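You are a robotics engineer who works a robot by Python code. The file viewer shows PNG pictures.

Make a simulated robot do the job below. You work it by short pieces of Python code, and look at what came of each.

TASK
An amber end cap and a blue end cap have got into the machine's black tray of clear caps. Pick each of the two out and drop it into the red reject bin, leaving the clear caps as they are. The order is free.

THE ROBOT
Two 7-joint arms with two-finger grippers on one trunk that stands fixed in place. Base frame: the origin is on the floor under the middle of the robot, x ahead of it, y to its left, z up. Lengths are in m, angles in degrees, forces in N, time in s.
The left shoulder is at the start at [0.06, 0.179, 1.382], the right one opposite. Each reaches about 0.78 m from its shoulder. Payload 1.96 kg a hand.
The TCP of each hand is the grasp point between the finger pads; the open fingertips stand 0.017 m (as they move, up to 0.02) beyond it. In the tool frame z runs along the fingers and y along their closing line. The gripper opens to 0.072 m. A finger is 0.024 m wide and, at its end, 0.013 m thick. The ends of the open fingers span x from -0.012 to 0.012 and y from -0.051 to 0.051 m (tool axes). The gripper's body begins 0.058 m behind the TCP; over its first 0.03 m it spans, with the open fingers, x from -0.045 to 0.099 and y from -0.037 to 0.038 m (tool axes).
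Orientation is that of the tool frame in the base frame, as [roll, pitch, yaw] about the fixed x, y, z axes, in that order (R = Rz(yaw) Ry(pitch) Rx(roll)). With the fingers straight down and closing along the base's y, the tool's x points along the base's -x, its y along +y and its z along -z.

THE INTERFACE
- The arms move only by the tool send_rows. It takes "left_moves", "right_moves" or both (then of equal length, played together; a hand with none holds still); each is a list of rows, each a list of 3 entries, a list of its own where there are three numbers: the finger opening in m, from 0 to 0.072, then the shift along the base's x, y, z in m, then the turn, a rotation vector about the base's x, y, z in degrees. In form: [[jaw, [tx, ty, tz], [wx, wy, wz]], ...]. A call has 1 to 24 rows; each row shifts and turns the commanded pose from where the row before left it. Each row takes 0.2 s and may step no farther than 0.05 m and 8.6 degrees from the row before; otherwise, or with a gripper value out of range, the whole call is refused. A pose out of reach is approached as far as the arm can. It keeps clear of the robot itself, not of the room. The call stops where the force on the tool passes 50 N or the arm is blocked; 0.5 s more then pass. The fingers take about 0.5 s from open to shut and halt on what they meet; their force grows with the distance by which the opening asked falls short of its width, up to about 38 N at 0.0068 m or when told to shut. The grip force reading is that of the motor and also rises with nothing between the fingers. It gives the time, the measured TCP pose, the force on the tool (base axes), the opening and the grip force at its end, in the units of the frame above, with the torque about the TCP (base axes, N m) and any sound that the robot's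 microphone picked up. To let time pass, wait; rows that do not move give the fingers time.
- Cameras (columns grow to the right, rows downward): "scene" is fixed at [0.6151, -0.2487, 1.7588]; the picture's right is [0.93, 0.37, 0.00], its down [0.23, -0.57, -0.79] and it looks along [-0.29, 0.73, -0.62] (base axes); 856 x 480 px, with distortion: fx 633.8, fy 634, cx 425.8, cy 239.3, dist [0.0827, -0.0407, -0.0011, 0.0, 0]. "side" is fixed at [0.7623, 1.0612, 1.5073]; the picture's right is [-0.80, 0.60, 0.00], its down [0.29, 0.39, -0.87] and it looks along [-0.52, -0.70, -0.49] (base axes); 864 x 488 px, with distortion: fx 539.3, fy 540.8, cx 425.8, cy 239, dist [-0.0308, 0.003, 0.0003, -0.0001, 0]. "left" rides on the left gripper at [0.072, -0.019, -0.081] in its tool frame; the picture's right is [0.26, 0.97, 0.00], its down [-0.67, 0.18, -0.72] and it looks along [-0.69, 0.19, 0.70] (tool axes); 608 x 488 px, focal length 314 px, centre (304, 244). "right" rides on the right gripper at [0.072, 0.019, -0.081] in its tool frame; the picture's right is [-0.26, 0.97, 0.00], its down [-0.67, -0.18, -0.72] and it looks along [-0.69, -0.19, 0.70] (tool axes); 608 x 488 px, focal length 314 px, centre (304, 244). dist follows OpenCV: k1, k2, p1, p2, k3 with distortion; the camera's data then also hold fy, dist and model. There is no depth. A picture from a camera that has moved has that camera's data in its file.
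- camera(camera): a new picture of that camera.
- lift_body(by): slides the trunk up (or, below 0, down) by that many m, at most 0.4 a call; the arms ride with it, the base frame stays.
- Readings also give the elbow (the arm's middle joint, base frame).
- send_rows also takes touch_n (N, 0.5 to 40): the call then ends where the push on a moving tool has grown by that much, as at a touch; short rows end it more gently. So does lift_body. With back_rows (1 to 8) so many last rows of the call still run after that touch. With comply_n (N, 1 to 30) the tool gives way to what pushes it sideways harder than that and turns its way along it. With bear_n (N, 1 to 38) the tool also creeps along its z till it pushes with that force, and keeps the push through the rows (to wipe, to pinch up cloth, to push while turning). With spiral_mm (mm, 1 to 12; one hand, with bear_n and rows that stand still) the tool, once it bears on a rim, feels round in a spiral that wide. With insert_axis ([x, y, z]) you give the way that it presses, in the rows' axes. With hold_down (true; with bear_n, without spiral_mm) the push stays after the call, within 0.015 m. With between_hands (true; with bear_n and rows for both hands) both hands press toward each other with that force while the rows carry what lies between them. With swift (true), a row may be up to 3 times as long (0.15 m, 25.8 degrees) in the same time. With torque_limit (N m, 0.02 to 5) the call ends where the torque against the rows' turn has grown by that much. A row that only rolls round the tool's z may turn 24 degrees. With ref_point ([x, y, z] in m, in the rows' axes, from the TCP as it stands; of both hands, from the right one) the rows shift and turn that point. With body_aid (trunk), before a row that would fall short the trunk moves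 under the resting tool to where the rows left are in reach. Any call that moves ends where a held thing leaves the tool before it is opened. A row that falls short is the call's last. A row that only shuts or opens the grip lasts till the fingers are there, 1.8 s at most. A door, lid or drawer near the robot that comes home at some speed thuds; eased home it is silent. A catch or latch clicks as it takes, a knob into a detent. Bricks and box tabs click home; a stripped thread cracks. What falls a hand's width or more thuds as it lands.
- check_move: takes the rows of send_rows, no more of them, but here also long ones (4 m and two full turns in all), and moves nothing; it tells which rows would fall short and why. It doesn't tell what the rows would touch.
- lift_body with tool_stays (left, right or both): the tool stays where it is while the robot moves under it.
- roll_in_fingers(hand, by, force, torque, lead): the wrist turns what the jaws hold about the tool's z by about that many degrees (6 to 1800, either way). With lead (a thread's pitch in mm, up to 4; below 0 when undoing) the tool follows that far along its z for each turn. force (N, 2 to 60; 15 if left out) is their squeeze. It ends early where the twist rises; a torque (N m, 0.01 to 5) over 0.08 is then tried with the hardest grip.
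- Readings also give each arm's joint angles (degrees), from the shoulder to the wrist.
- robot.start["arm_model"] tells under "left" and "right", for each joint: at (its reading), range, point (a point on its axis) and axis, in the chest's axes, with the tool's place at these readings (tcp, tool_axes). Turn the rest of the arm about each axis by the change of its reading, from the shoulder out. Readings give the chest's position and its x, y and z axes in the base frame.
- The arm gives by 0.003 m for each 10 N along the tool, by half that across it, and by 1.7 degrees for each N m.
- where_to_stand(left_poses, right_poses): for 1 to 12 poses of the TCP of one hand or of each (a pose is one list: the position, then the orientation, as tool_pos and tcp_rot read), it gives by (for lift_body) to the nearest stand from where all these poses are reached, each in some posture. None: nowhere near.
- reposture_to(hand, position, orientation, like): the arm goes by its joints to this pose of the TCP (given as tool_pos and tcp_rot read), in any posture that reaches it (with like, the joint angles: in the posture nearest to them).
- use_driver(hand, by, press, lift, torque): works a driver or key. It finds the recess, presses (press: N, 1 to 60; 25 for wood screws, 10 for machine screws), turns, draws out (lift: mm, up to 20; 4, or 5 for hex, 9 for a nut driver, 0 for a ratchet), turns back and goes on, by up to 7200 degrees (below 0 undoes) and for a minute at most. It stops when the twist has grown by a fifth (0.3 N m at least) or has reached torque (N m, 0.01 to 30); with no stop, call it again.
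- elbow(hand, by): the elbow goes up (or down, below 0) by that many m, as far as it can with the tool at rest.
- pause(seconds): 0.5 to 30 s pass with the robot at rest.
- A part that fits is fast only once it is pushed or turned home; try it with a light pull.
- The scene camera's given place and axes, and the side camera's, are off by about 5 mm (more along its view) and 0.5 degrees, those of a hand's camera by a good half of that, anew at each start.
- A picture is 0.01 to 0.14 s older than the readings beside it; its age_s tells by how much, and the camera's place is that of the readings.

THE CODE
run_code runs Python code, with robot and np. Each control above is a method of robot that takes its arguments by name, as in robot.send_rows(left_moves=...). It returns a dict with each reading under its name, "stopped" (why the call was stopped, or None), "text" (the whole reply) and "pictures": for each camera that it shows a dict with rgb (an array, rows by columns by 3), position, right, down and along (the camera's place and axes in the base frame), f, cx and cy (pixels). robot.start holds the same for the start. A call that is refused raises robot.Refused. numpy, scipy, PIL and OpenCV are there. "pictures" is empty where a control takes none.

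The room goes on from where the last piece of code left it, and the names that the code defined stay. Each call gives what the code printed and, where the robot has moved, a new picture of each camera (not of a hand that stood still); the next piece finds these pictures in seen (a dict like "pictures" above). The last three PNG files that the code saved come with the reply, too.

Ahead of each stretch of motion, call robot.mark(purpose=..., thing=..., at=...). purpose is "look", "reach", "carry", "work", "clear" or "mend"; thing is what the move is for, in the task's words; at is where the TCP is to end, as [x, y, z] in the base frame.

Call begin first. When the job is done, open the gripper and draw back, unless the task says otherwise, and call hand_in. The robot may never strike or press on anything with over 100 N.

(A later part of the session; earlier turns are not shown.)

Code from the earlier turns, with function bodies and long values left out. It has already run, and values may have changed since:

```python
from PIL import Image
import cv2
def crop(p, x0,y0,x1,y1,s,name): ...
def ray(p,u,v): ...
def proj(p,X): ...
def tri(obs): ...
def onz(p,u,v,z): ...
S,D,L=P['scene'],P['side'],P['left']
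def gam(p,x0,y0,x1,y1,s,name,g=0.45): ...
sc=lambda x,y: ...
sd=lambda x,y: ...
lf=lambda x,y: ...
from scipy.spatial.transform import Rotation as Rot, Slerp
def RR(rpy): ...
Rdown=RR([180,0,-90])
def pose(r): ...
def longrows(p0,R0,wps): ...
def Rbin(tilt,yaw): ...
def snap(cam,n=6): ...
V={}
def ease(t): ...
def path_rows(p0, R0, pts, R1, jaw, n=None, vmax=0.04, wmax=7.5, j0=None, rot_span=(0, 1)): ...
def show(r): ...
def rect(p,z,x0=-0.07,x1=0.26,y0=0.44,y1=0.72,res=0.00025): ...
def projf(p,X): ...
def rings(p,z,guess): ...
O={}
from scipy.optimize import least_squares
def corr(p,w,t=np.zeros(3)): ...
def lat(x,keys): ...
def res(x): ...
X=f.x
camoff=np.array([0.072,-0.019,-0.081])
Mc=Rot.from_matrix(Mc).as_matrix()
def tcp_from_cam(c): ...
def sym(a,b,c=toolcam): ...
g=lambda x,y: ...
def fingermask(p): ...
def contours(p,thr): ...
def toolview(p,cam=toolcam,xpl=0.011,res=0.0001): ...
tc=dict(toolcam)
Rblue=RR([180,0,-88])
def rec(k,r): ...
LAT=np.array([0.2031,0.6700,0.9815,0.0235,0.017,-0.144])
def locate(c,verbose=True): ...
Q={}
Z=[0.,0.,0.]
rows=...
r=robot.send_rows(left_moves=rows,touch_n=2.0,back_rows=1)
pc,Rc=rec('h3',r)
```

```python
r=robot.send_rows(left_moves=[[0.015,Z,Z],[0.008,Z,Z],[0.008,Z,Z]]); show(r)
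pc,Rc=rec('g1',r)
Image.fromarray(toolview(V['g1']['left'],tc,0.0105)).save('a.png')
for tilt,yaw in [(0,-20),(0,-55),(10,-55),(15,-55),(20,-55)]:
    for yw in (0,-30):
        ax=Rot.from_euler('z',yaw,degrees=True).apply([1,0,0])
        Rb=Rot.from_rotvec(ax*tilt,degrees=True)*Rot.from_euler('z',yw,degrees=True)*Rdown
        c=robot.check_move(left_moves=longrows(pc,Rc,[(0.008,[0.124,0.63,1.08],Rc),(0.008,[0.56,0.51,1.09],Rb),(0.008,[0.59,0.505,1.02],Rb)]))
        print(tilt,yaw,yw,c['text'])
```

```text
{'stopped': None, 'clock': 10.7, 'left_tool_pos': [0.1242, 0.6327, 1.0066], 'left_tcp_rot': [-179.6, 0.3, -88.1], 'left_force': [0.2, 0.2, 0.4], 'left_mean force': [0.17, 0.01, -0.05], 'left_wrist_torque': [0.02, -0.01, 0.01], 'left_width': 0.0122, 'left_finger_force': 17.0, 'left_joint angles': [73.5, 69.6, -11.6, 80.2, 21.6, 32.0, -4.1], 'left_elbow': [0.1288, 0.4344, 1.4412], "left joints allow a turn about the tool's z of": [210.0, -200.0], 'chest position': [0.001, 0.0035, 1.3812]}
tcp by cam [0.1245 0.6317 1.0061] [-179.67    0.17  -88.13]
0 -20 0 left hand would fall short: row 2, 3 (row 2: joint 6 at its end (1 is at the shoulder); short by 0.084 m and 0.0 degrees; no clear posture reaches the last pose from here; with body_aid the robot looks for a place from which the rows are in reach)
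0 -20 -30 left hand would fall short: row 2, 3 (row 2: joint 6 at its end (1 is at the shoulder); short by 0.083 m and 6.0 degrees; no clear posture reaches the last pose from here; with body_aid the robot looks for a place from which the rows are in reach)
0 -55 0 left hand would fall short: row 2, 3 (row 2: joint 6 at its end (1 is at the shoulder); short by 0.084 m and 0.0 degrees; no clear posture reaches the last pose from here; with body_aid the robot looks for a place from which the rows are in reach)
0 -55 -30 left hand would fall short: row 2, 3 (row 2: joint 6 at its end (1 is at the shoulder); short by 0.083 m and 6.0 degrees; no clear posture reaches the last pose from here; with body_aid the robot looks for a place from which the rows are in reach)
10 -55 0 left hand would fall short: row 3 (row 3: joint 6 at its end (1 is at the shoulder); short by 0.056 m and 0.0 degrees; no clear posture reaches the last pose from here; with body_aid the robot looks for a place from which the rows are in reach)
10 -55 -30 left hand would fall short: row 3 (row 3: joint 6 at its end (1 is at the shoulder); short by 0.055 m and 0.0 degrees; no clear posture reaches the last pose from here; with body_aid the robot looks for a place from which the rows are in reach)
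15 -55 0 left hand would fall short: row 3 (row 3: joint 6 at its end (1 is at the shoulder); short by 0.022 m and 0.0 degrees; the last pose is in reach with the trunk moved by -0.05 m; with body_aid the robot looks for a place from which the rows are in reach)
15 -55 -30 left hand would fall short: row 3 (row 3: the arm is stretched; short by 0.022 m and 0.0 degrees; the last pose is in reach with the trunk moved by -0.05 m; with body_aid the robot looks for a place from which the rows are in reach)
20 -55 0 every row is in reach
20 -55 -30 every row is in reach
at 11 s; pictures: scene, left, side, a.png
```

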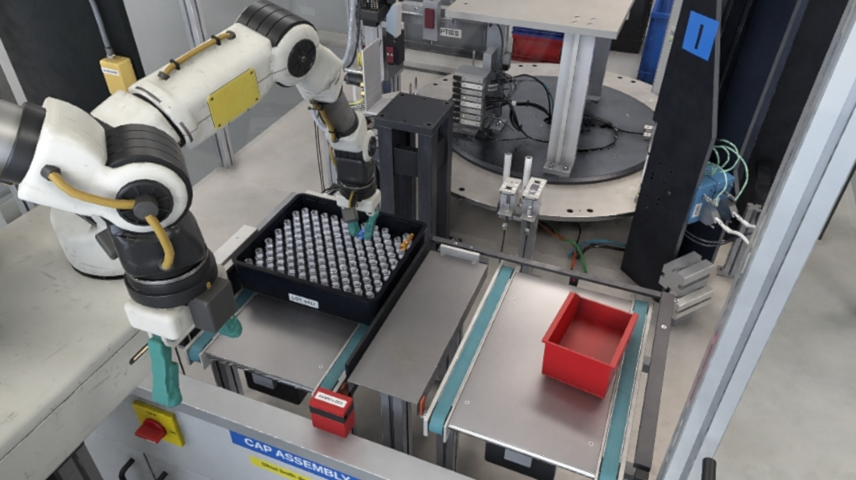

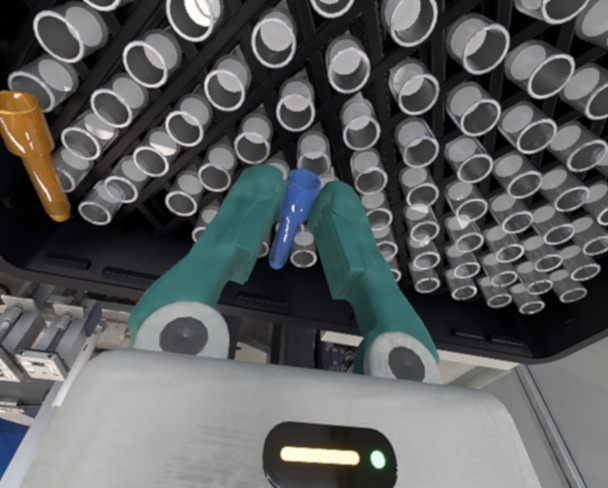

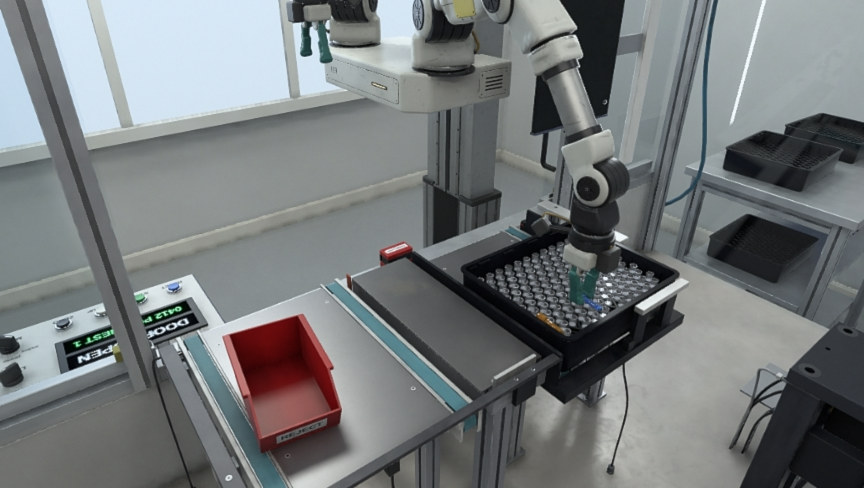

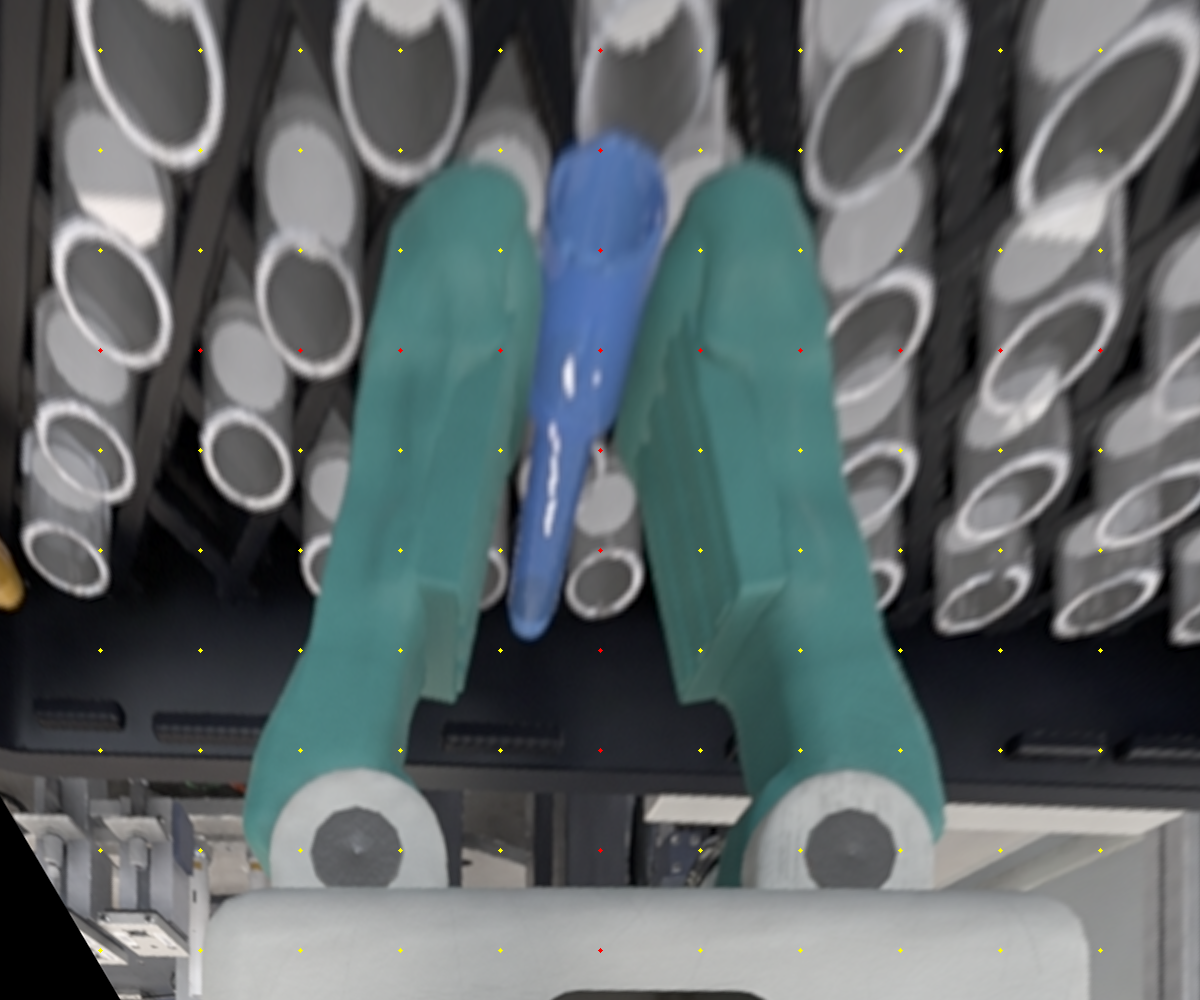

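```python
from scipy.spatial import cKDTree
def box(lo,hi,s=0.004):
    g=np.meshgrid(*[np.linspace(a,b,max(2,int((b-a)/s)+2)) for a,b in zip(lo,hi)]); return np.stack([x.ravel() for x in g],1)
def hand_pts(j):
    o=max(j/2+0.016,0.034)
    return np.vstack([box([-0.045,-0.04,-0.11],[0.099,0.04,-0.058]),box([-0.012,-o,-0.058],[0.012,o,0.021]),box([-0.05,-0.05,-0.22],[0.05,0.05,-0.11],0.01)])
Rbn=Rot.from_euler('z',-7.8,degrees=True); bo=np.array([0.585,0.438,0])
walls=np.vstack([box([-0.057,0,0.95],[-0.047,0.165,1.031]),box([0.047,0,0.95],[0.057,0.165,1.031]),box([-0.057,0,0.95],[0.057,0.003,1.031]),box([-0.05,0.162,0.95],[0.05,0.165,0.993]),box([-0.05,0,0.95],[0.05,0.165,0.958])])
walls=Rbn.apply(walls)+bo; T=cKDTree(walls)
def Rdrop(yw,tilt=25):
    ax=Rot.from_euler('z',-57,degrees=True).apply([1,0,0])
    return Rot.from_rotvec(ax*tilt,degrees=True)*Rot.from_euler('z',yw,degrees=True)*Rdown
for yw,j in((0,0.03),(15,0.03),(30,0.03),(45,0.03),(80,0.072),(90,0.072)):
    print(yw,[ (z,T.query(Rdrop(yw).apply(hand_pts(j))+[0.593,0.51,z])[0].min().round(3)) for z in(1.01,1.02,1.03,1.04)])
print('post',[onz(D,*uv,z).round(3) for uv in((135,390),(155,385)) for z in (0.9,0.95)], [onz(S,665,470,z).round(3) for z in (0.95,1.0)])
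for yw in (30,85):
    c=robot.check_move(left_moves=longrows(pc,Rc,[(0.008,[0.124,0.63,1.08],Rc),(0.008,[0.56,0.51,1.09],Rdrop(yw)),(0.008,[0.593,0.51,1.02],Rdrop(yw))])); print(c['text'])
```

```text
0 [(1.01, np.float64(0.001)), (1.02, np.float64(0.004)), (1.03, np.float64(0.008)), (1.04, np.float64(0.008))]
15 [(1.01, np.float64(0.001)), (1.02, np.float64(0.003)), (1.03, np.float64(0.006)), (1.04, np.float64(0.008))]
30 [(1.01, np.float64(0.002)), (1.02, np.float64(0.004)), (1.03, np.float64(0.008)), (1.04, np.float64(0.011))]
45 [(1.01, np.float64(0.005)), (1.02, np.float64(0.008)), (1.03, np.float64(0.011)), (1.04, np.float64(0.015))]
80 [(1.01, np.float64(0.008)), (1.02, np.float64(0.011)), (1.03, np.float64(0.014)), (1.04, np.float64(0.017))]
90 [(1.01, np.float64(0.007)), (1.02, np.float64(0.01)), (1.03, np.float64(0.013)), (1.04, np.float64(0.016))]
post [array([0.761, 0.301, 0.9  ]), array([0.761, 0.363, 0.95 ]), array([0.733, 0.308, 0.9  ]), array([0.736, 0.37 , 0.95 ])] [array([0.734, 0.346, 0.95 ]), array([0.727, 0.309, 1.   ])]
every row is in reach
every row is in reach
at 11 s; pictures: scene, side
```

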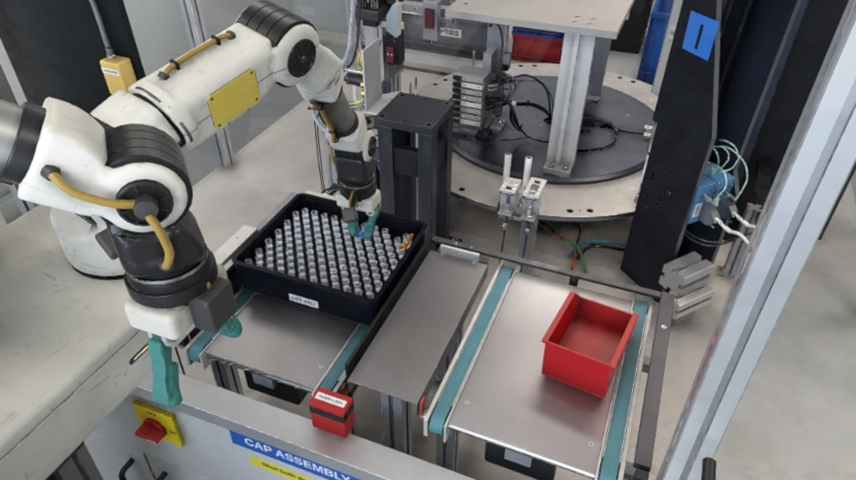

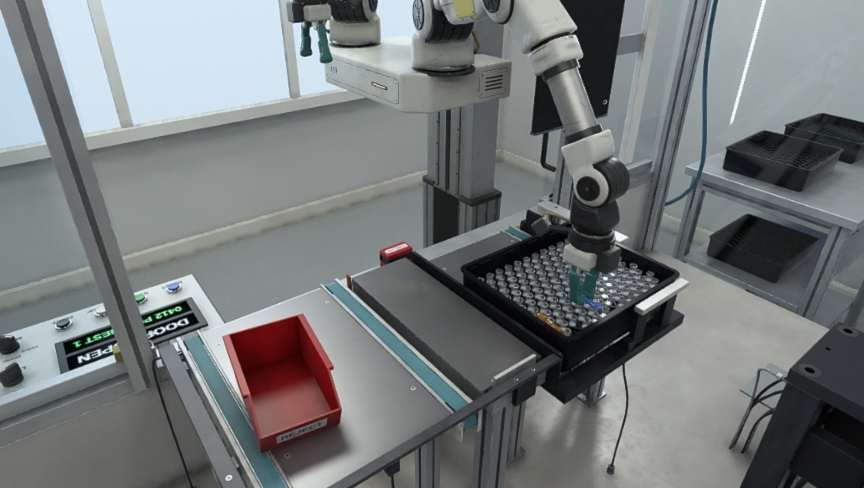

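```python
def sim(p,R,rows):
    out=[]
    for j,t,w in rows:
        p=p+np.array(t); R=Rot.from_rotvec(w,degrees=True)*R; out.append((p,R))
    return out
end=[0.599,0.511,1.036]
rows=path_rows(pc,Rc,[[pc[0],pc[1],1.10],[pc[0],pc[1],1.14],[0.36,0.57,1.11],[0.585,0.505,1.15],[0.592,0.507,1.12],end],Rdrop(30),0.008,n=24,rot_span=(0.08,0.88))
cappts=box([-0.045,-0.007,0.006],[0.012,0.007,0.022])
tr=sim(pc,Rc,rows)
cl=[T.query(R.apply(np.vstack([hand_pts(0.012),cappts]))+p)[0].min() for p,R in tr]
for (p,R),c in zip(tr,cl): print(p.round(3),round(c,3))
ck=robot.check_move(left_moves=rows)['text']; print(ck)
if min(cl)>0.011 and 'every row' in ck:
    robot.mark(purpose='carry',thing='blue end cap',at=end)
    r=robot.send_rows(left_moves=rows); print(r['text'])
    pc,Rc=rec('b1',r)
    gam(V['b1']['side'],190,220,400,460,5,'a.png',0.8)
    gam(V['b1']['scene'],490,220,690,420,5,'b.png',0.8)
```

```text
[0.125 0.632 1.009] 0.372
[0.125 0.632 1.018] 0.372
[0.125 0.632 1.032] 0.374
[0.128 0.631 1.051] 0.375
[0.137 0.628 1.072] 0.37
[0.156 0.623 1.09 ] 0.356
[0.182 0.616 1.102] 0.333
[0.213 0.608 1.11 ] 0.303
[0.246 0.599 1.115] 0.271
[0.28  0.59  1.119] 0.238
[0.316 0.58  1.122] 0.204
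[0.353 0.57  1.123] 0.171
[0.389 0.561 1.124] 0.14
[0.425 0.551 1.125] 0.113
[0.46  0.542 1.124] 0.093
[0.494 0.533 1.121] 0.077
[0.525 0.525 1.117] 0.06
[0.553 0.518 1.11 ] 0.046
[0.576 0.512 1.098] 0.034
[0.59 0.51 1.08] 0.023
[0.596 0.51  1.062] 0.021
[0.598 0.51  1.048] 0.013
[0.599 0.511 1.039] 0.006
[0.599 0.511 1.036] 0.005
every row is in reach
at 11 s; pictures: scene, side
```

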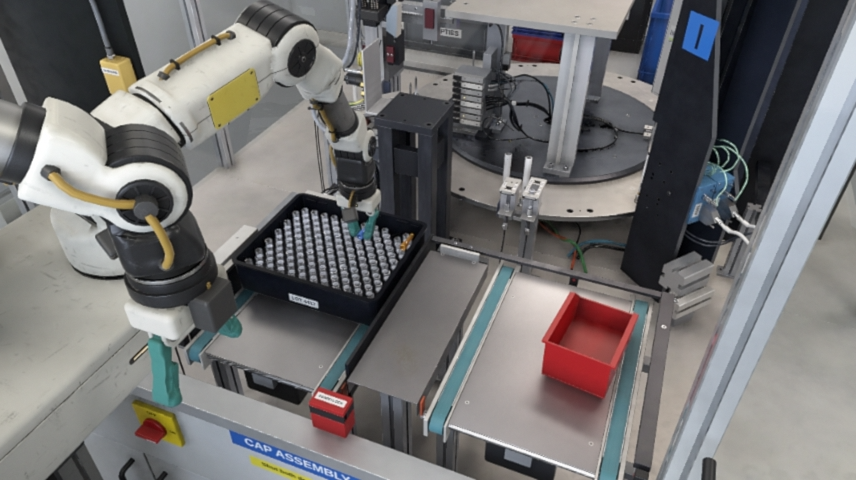

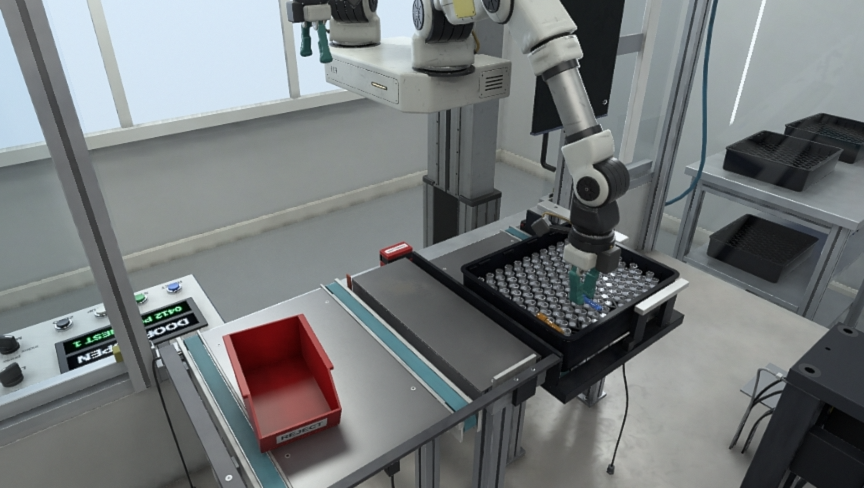

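```python
H=np.vstack([hand_pts(0.012),cappts]); p,R=tr[-1]
d,i=T.query(R.apply(H)+p); k=d.argmin(); print(H[k],(R.apply(H)+p)[k],walls[i[k]],R.as_matrix().round(2), (R*Rdrop(30).inv()).magnitude())
print(walls.min(0),walls.max(0))
```

```text
[ 0.012 -0.034  0.021] [0.63926945 0.52074082 1.03105145] [0.64382802 0.52114251 1.031     ] [[ 0.5  -0.79  0.35]
 [-0.86 -0.45  0.23]
 [-0.02 -0.42 -0.91]] 5.114581455958995e-16
[0.52852737 0.43026421 0.95      ] [0.6638657  0.60920918 1.031     ]
at 11 s; pictures: none, as the robot has not moved
```

```python
def hand_pts(j):
    F=box([-0.012,-1*0.034,-0.058],[0.012,0.034,0.021])
    o=np.interp(F[:,2],[-0.05,0.008,0.021],[0.036,j/2+0.016,j/2+0.012]); F[:,1]*=o/0.034
    return np.vstack([box([-0.045,-0.04,-0.11],[0.099,0.04,-0.058]),F,box([-0.05,-0.05,-0.22],[0.05,0.05,-0.11],0.01)])
end=[0.596,0.511,1.034]
rows=path_rows(pc,Rc,[[pc[0],pc[1],1.10],[pc[0],pc[1],1.14],[0.36,0.57,1.11],[0.585,0.505,1.15],[0.592,0.507,1.12],end],Rdrop(35),0.008,n=24,rot_span=(0.08,0.88))
tr=sim(pc,Rc,rows)
cl=[T.query(R.apply(np.vstack([hand_pts(0.012),cappts]))+p)[0].min() for p,R in tr]
print(np.round(cl[-8:],3), T.query(tr[-1][1].apply(hand_pts(0.026))+tr[-1][0])[0].min())
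ck=robot.check_move(left_moves=rows)['text']; print(ck)
if min(cl)>0.011 and 'every row' in ck:
    robot.mark(purpose='carry',thing='blue end cap',at=end)
    r=robot.send_rows(left_moves=rows); print(r['text'])
    pc,Rc=rec('b1',r)
    gam(V['b1']['side'],190,220,400,460,5,'a.png',0.8)
    gam(V['b1']['scene'],490,220,690,420,5,'b.png',0.8)
```

```text
[0.061 0.052 0.041 0.027 0.019 0.015 0.015 0.015] 0.014017281090250064
every row is in reach
clock: 16.6
left_tool_pos: [0.5979, 0.5121, 1.0346]
left_tcp_rot: [-155.3, -0.5, -54.7]
left_force: [0.6, 0.6, -0.5]
left_wrist_torque: [0.01, 0.0, -0.02]
left_width: 0.0122
left_finger_force: 16.7
left_joint angles: [23.3, 90.8, -25.2, 34.7, 34.6, 33.6, 82.2]
left_elbow: [0.3007, 0.2978, 1.3474]
right_tool_pos: [0.2765, 0.0446, 1.3136]
right_tcp_rot: [179.9, 0.1, -179.9]
right_force: [0.0, -0.5, -0.2]
right_wrist_torque: [0.02, -0.01, 0.01]
right_width: 0.072
right_finger_force: 0.1
right_joint angles: [-39.1, -1.1, 6.8, 125.8, 0.1, 55.1, 45.9]
right_elbow: [0.0783, -0.1592, 1.6534]
left joints allow a turn about the tool's z of: [280.0, -90.0]
trunk travel left (down, up): [-0.927, 0.063]
chest position: [0.0025, 0.0018, 1.381]
chest axes: [[1.0, 0.0, -0.0018], [0.0, 1.0, -0.0014], [0.0018, 0.0014, 1.0]]
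tcp by cam [0.5974 0.5118 1.0328] [-155.19   -0.69  -54.94]
at 17 s; pictures: scene, left, side, a.png, b.png
```

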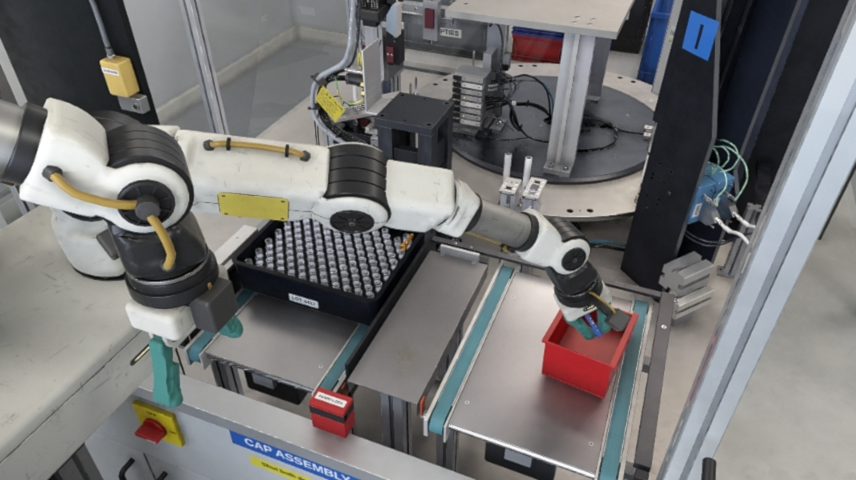

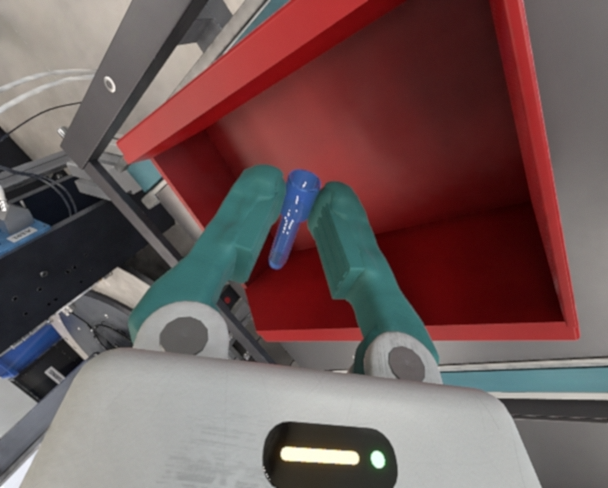

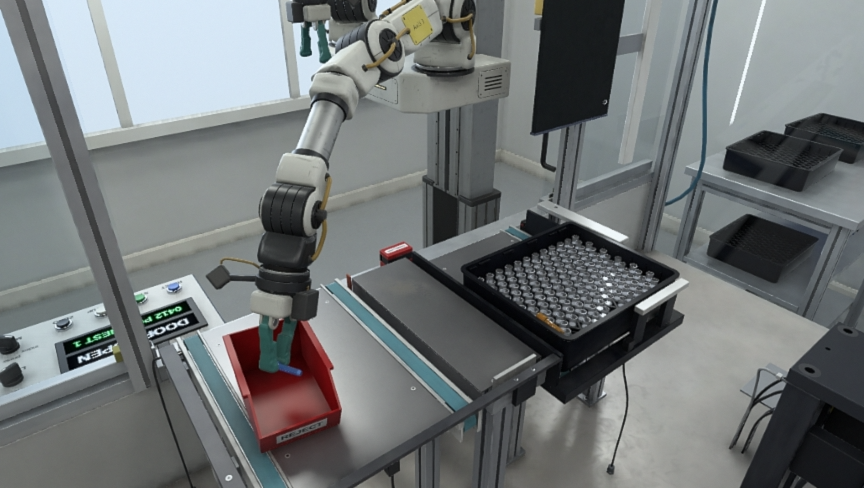

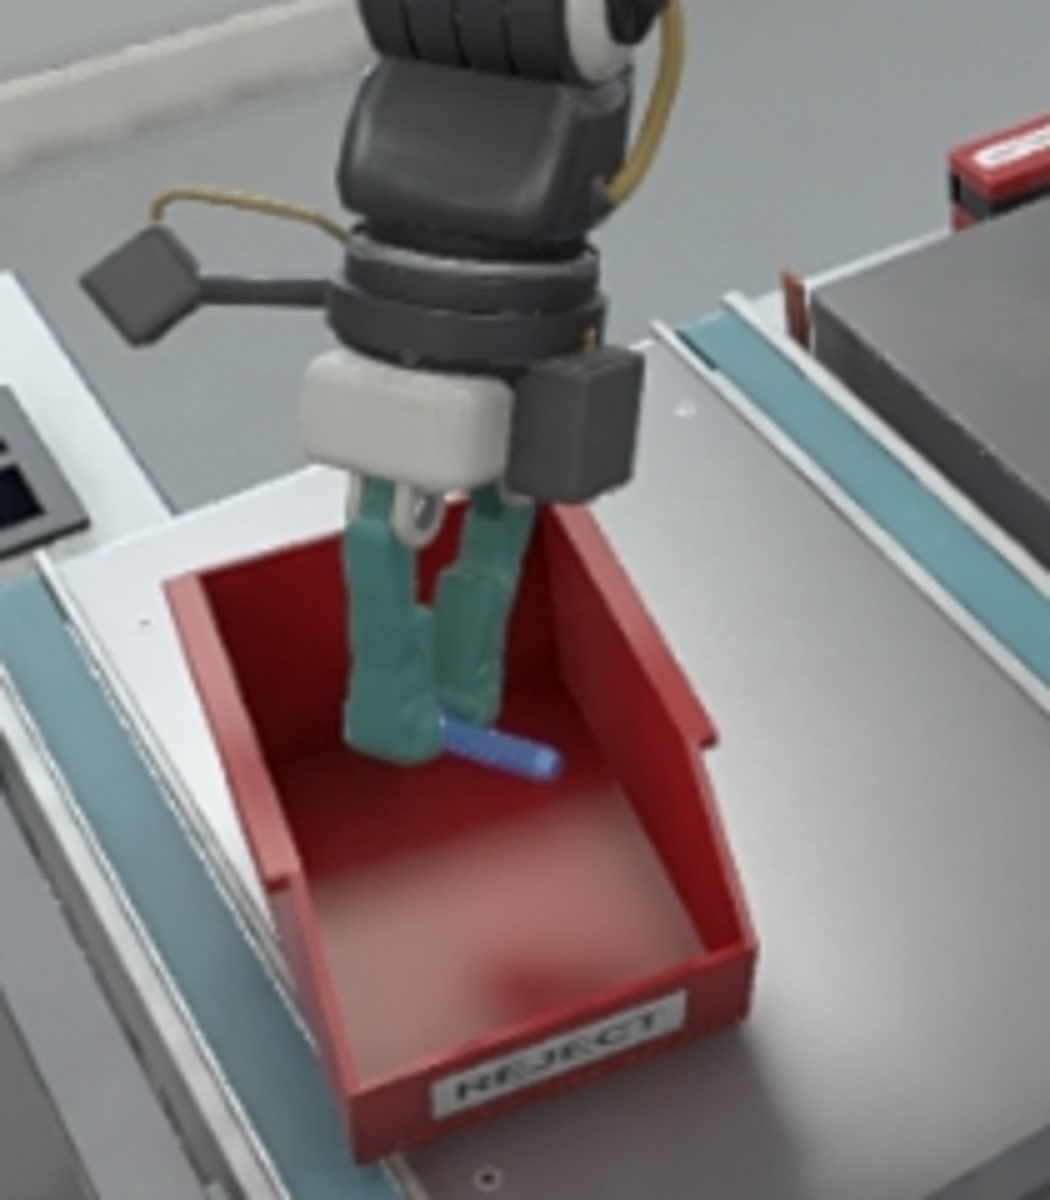

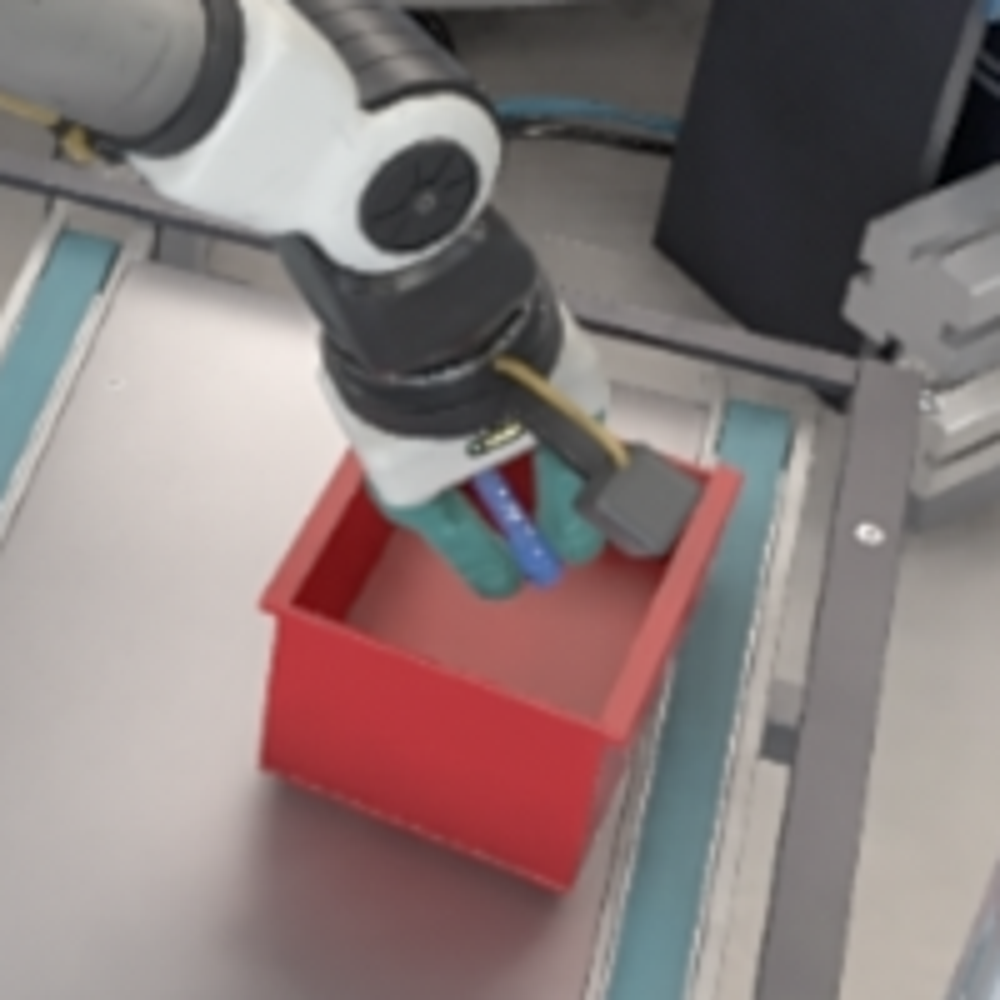

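```python
robot.mark(purpose='clear',thing='blue end cap',at=[0.597,0.512,1.034])
r=robot.send_rows(left_moves=[[0.028,Z,Z],[0.028,Z,Z]]); print(r['text'])
pc,Rc=rec('b2',r)
gam(V['b2']['side'],190,220,400,460,5,'a.png',0.8)
# exact pose of the start view against the grid
q=corr(V['start']['left'],X[6:9],X[9:12]); keys=list(O['start']); uv=np.array([O['start'][k] for k in keys])
f=least_squares(lambda e:np.r_[(projf(corr(q,e[:3],e[3:]),lat(LAT,keys))-uv).ravel(),e[:3]*3],np.zeros(6),loss='soft_l1',f_scale=0.5,x_scale='jac'); Q['start']=corr(q,f.x[:3],f.x[3:]); print(f.x)
im,xs,ys=rect(Q['start'],0.9877,0.10,0.26,0.59,0.72,0.000125); Image.fromarray((255*(np.clip(im,0,255)/255)**0.8).astype(np.uint8)).save('b.png')
gam(V['h2']['left'],0,60,130,280,6,'c.png',0.7)
```

```text
clock: 17.6
left_tool_pos: [0.5979, 0.5116, 1.0349]
left_tcp_rot: [-155.4, -0.6, -54.7]
left_force: [0.8, 0.8, 0.3]
left_mean force: [-0.04, 0.24, -0.07]
left_wrist_torque: [-0.02, 0.03, -0.02]
left_width: 0.0279
left_finger_force: 0.1
left_joint angles: [23.2, 90.8, -25.2, 34.7, 34.6, 33.7, 82.3]
left_elbow: [0.3007, 0.2978, 1.3474]
right_tool_pos: [0.2765, 0.0446, 1.3136]
right_tcp_rot: [179.9, 0.1, -179.9]
right_force: [0.6, 0.1, -0.7]
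right_mean force: [0.03, -0.16, -0.05]
right_wrist_torque: [-0.02, -0.02, 0.02]
right_width: 0.072
right_finger_force: 0.0
right_joint angles: [-39.1, -1.1, 6.8, 125.8, 0.1, 55.1, 45.9]
right_elbow: [0.0783, -0.1592, 1.6534]
left joints allow a turn about the tool's z of: [280.0, -90.0]
trunk travel left (down, up): [-0.927, 0.063]
chest position: [0.0025, 0.0018, 1.3809]
chest axes: [[1.0, 0.0, -0.0017], [0.0, 1.0, -0.0014], [0.0017, 0.0014, 1.0]]
tcp by cam [0.5974 0.5114 1.0332] [-155.28   -0.7   -54.94]
[-0.05263021  0.11760349  0.03352898  0.00065194 -0.00174569 -0.00140846]
at 18 s; pictures: scene, left, side, a.png, b.png, c.png
```

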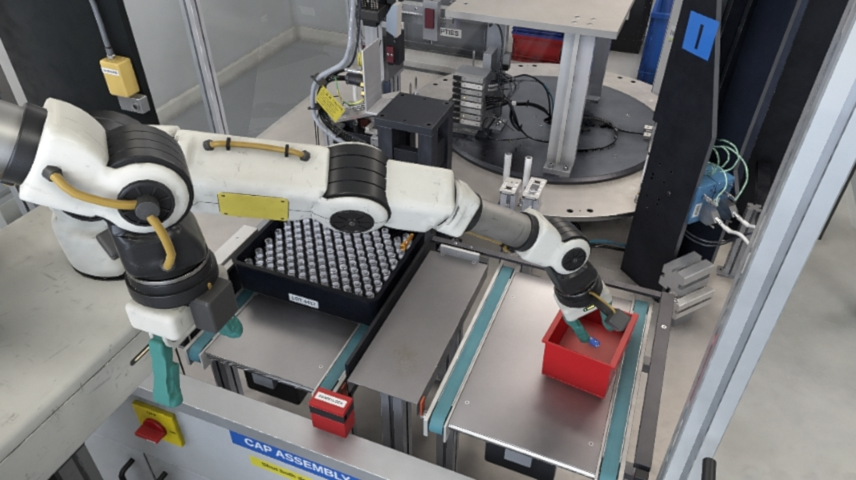

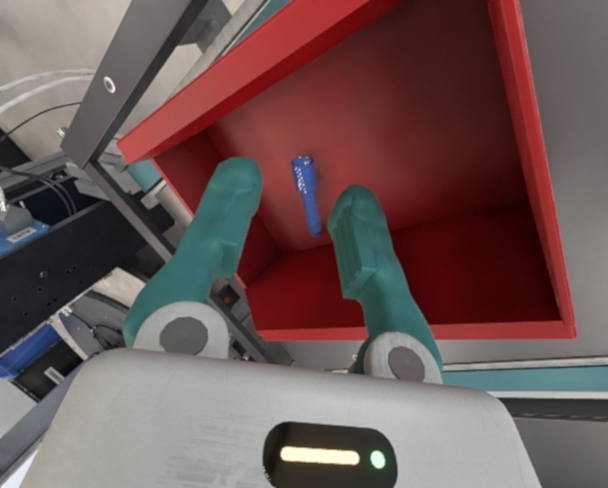

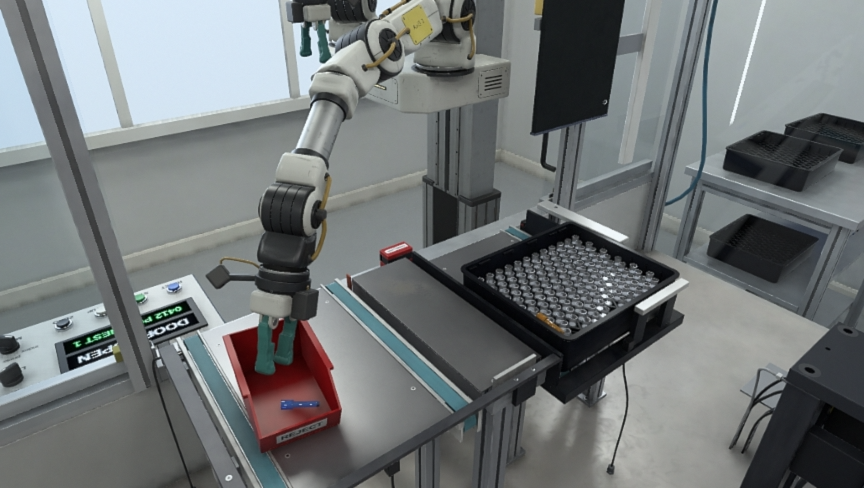

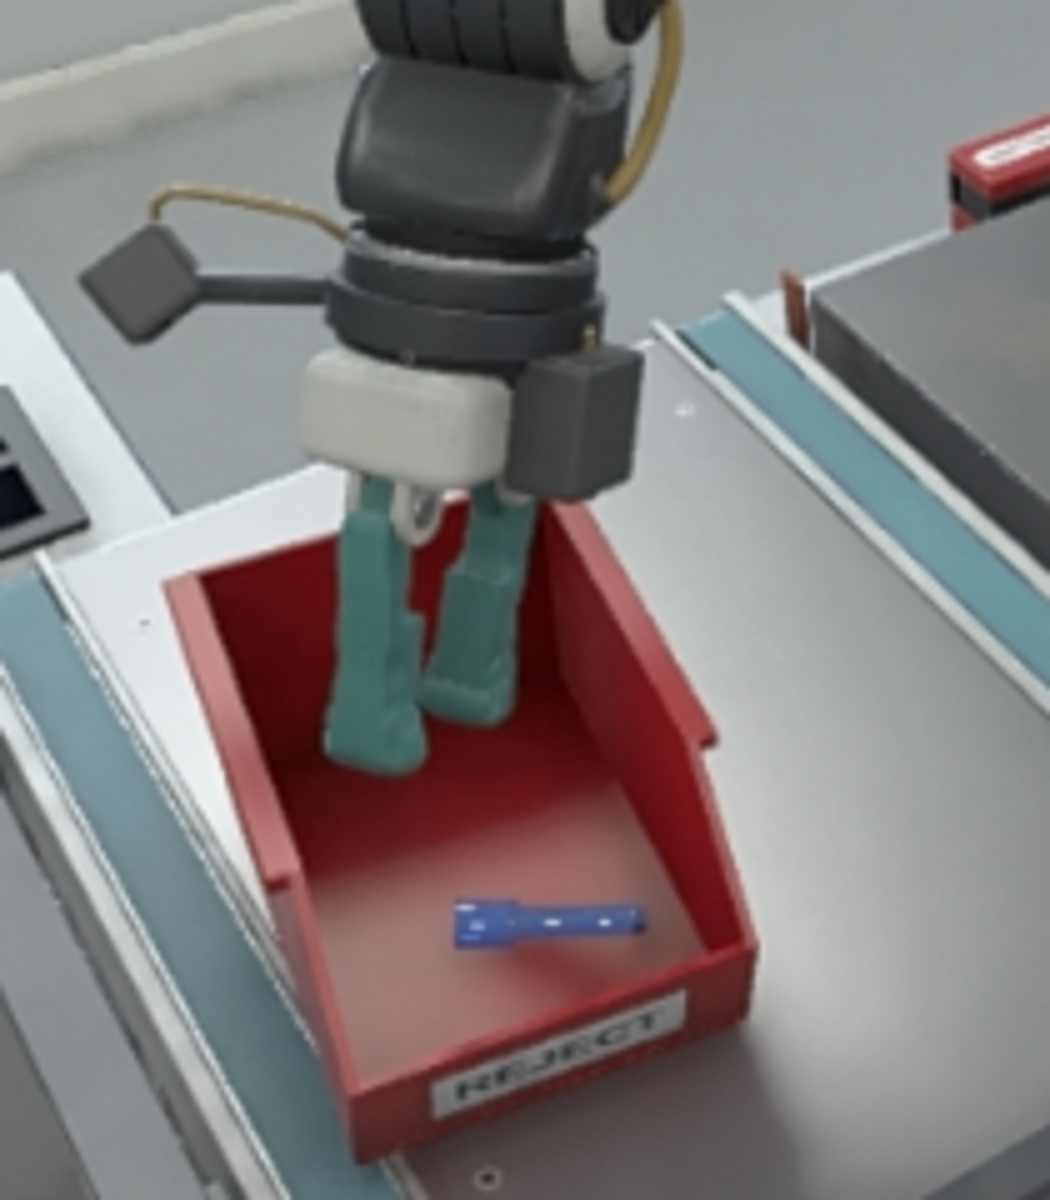

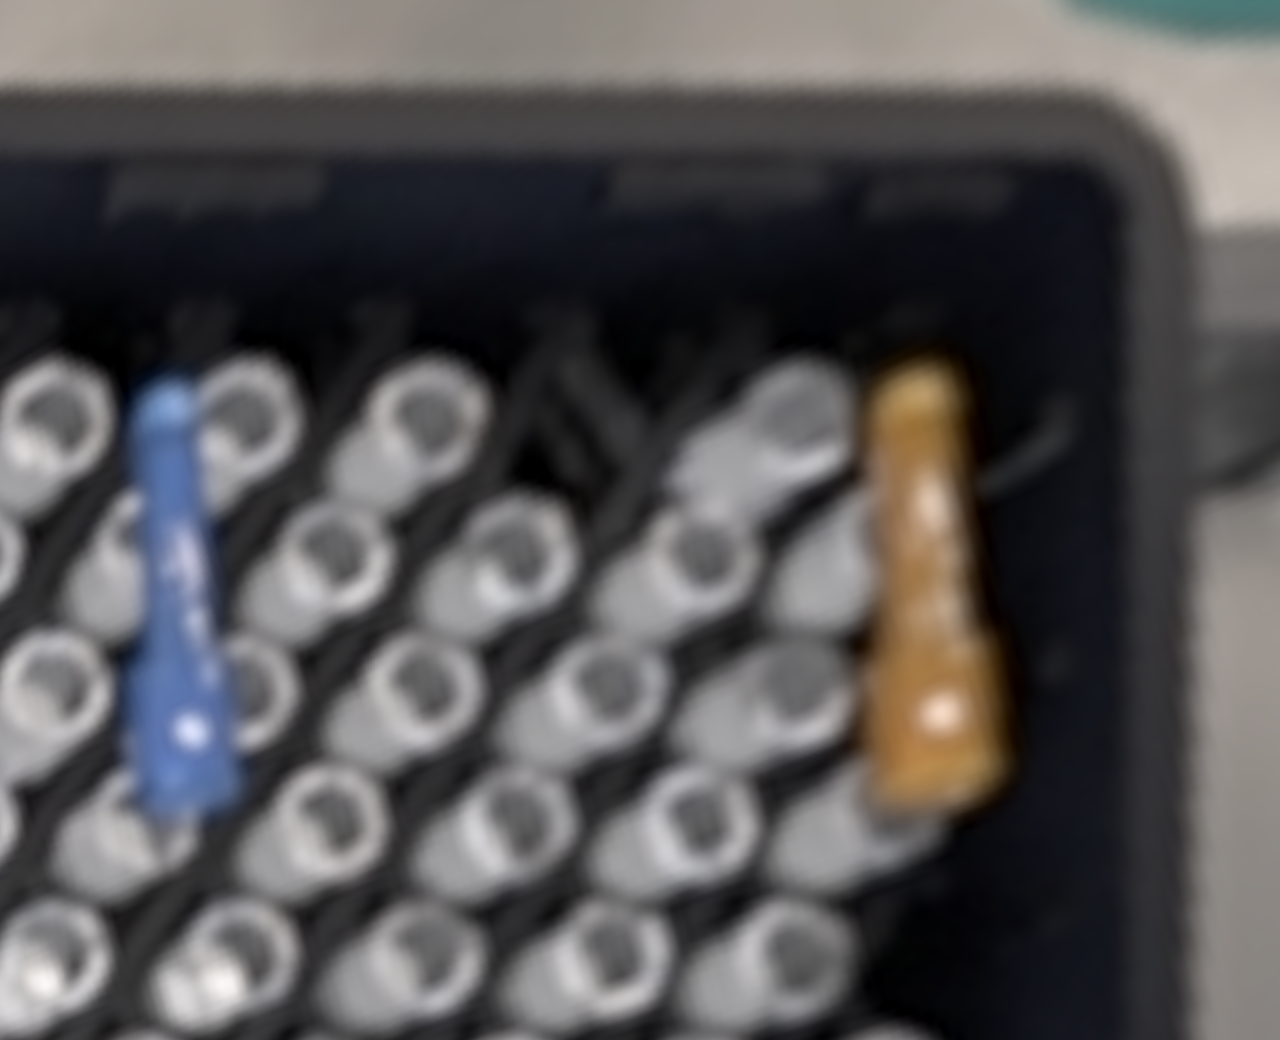

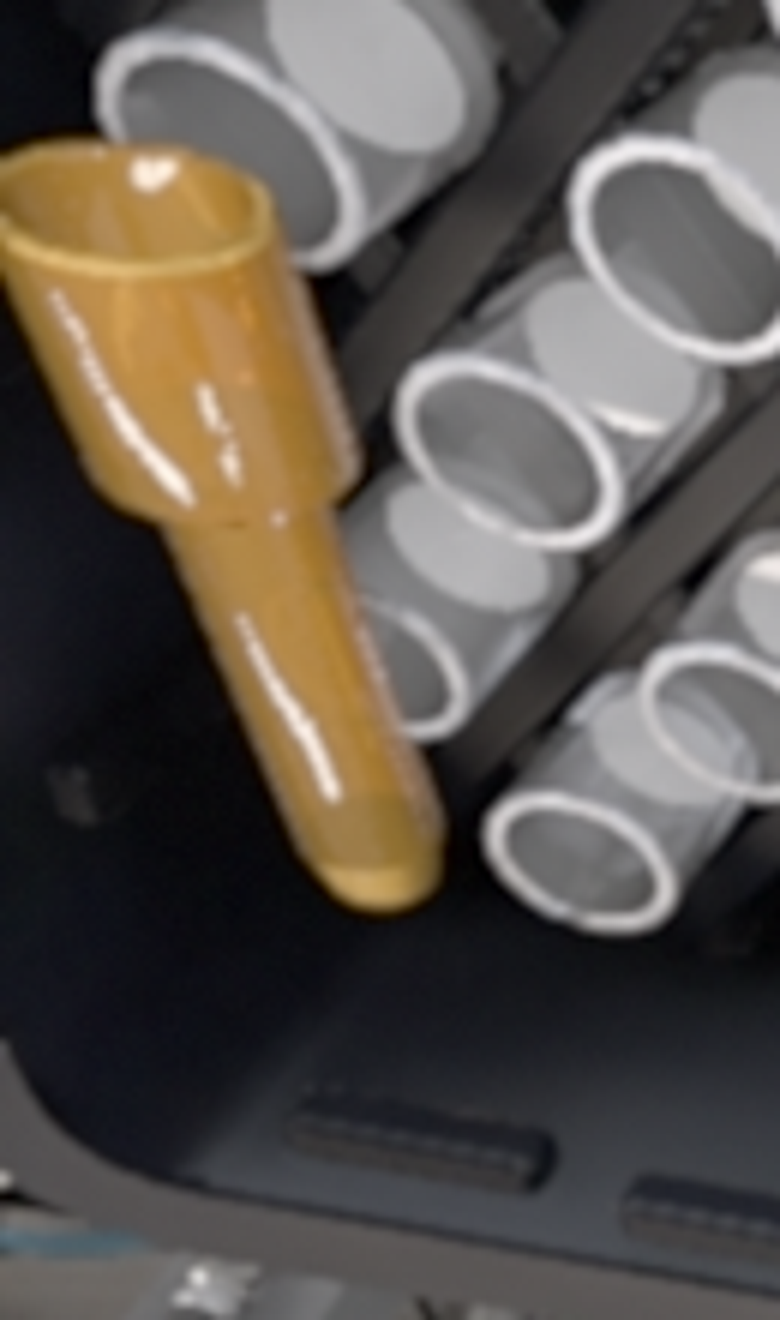

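```python
def amber_contour(p):
    a=p['rgb'].astype(np.float32); m=cv2.resize(a[...,0]-a[...,2],None,fx=4,fy=4,interpolation=cv2.INTER_CUBIC)
    thr=0.45*np.percentile(m[m>40],60)
    cs,_=cv2.findContours((m>thr).astype(np.uint8),cv2.RETR_EXTERNAL,cv2.CHAIN_APPROX_NONE)
    c0=projf(p,[0.216,0.645,0.987])[0]
    cs=[(c[:,0]+.5)/4-.5 for c in cs if len(c)>100]
    c=min(cs,key=lambda c:np.linalg.norm(c.mean(0)-c0)); c=c[c[:,0]>1]
    return c[::max(1,len(c)//70)]
def sdf(Pt,x):
    a=x[:3]; b=x[3:6]; L=np.linalg.norm(b-a); d=(b-a)/L; r1,l1,r2=x[6:9]
    s=(Pt-a)@d; rad=np.linalg.norm(Pt-a-s[...,None]*d,axis=-1)
    u=np.abs(s-l1/2)-l1/2; v=rad-r1
    head=np.minimum(np.maximum(u,v),0)+np.hypot(np.maximum(u,0),np.maximum(v,0))
    shaft=np.hypot(s-np.clip(s,0.008,L-r2),rad)-r2
    return np.minimum(head,shaft)
def fit_amber(ks,x0):
    RY=[]
    for k in ks:
        for uv in amber_contour(Q[k]):
            o,d=ray(Q[k],*uv); t0=(np.array([0.216,0.648,0.987])-o)@d
            RY.append(o+np.linspace(t0-0.03,t0+0.03,400)[:,None]*d)
    RY=np.array(RY)
    f=least_squares(lambda x:sdf(RY,x).min(1)*1000,x0,loss='soft_l1',f_scale=0.3,x_scale=0.001,diff_step=1e-5)
    print(f.x.round(4),'L',np.linalg.norm(f.x[3:6]-f.x[:3]).round(4),np.median(abs(f.fun)).round(2)); return f.x
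AM=fit_amber(['start','h1','h2','h3'],np.array([0.217,0.6225,0.988,0.216,0.675,0.986,0.0062,0.017,0.004]))
# walls: inner top edge
def fit_line(obs,ax):
    A=[];b=[]
    for k,val,other in obs:
        o=Q[k]['position']; s=(val-o[ax])/(o[2]-0.9877); A.append([1,s]); b.append(val)
    return np.linalg.lstsq(np.array(A),np.array(b),rcond=None)[0]+[0,0.9877]
yy=lambda v:0.72-v*0.000125; xx=lambda u:0.1+u*0.000125
print('y wall',fit_line([('h1',yy(106),0),('h2',yy(68),0),('start',yy(160),0)],1))
print('x wall',fit_line([('h1',xx(1125),0),('h2',xx(1160),0),('start',xx(1122),0)],0))
print('lug front top',fit_line([('h1',yy(183),0),('h2',yy(165),0),('start',yy(213),0)],1), 'lug x0',fit_line([('h1',xx(860),0),('h2',xx(868),0),('start',xx(865),0)],0))
Image.fromarray(toolview(V['start']['left'],tc,0.0105)).save('a.png')
gam(V['b2']['side'],245,310,310,385,14,'b.png',0.7)
```

```text
[0.2166 0.6218 0.988  0.2167 0.6759 0.9828 0.0062 0.0167 0.004 ] L 0.0543 0.16
y wall [0.69356019 1.0000443 ]
x wall [0.2312177  1.00161637]
lug front top [0.68979086 0.99490743] lug x0 [0.20577755 0.99180405]
at 18 s; pictures: a.png, b.png
```

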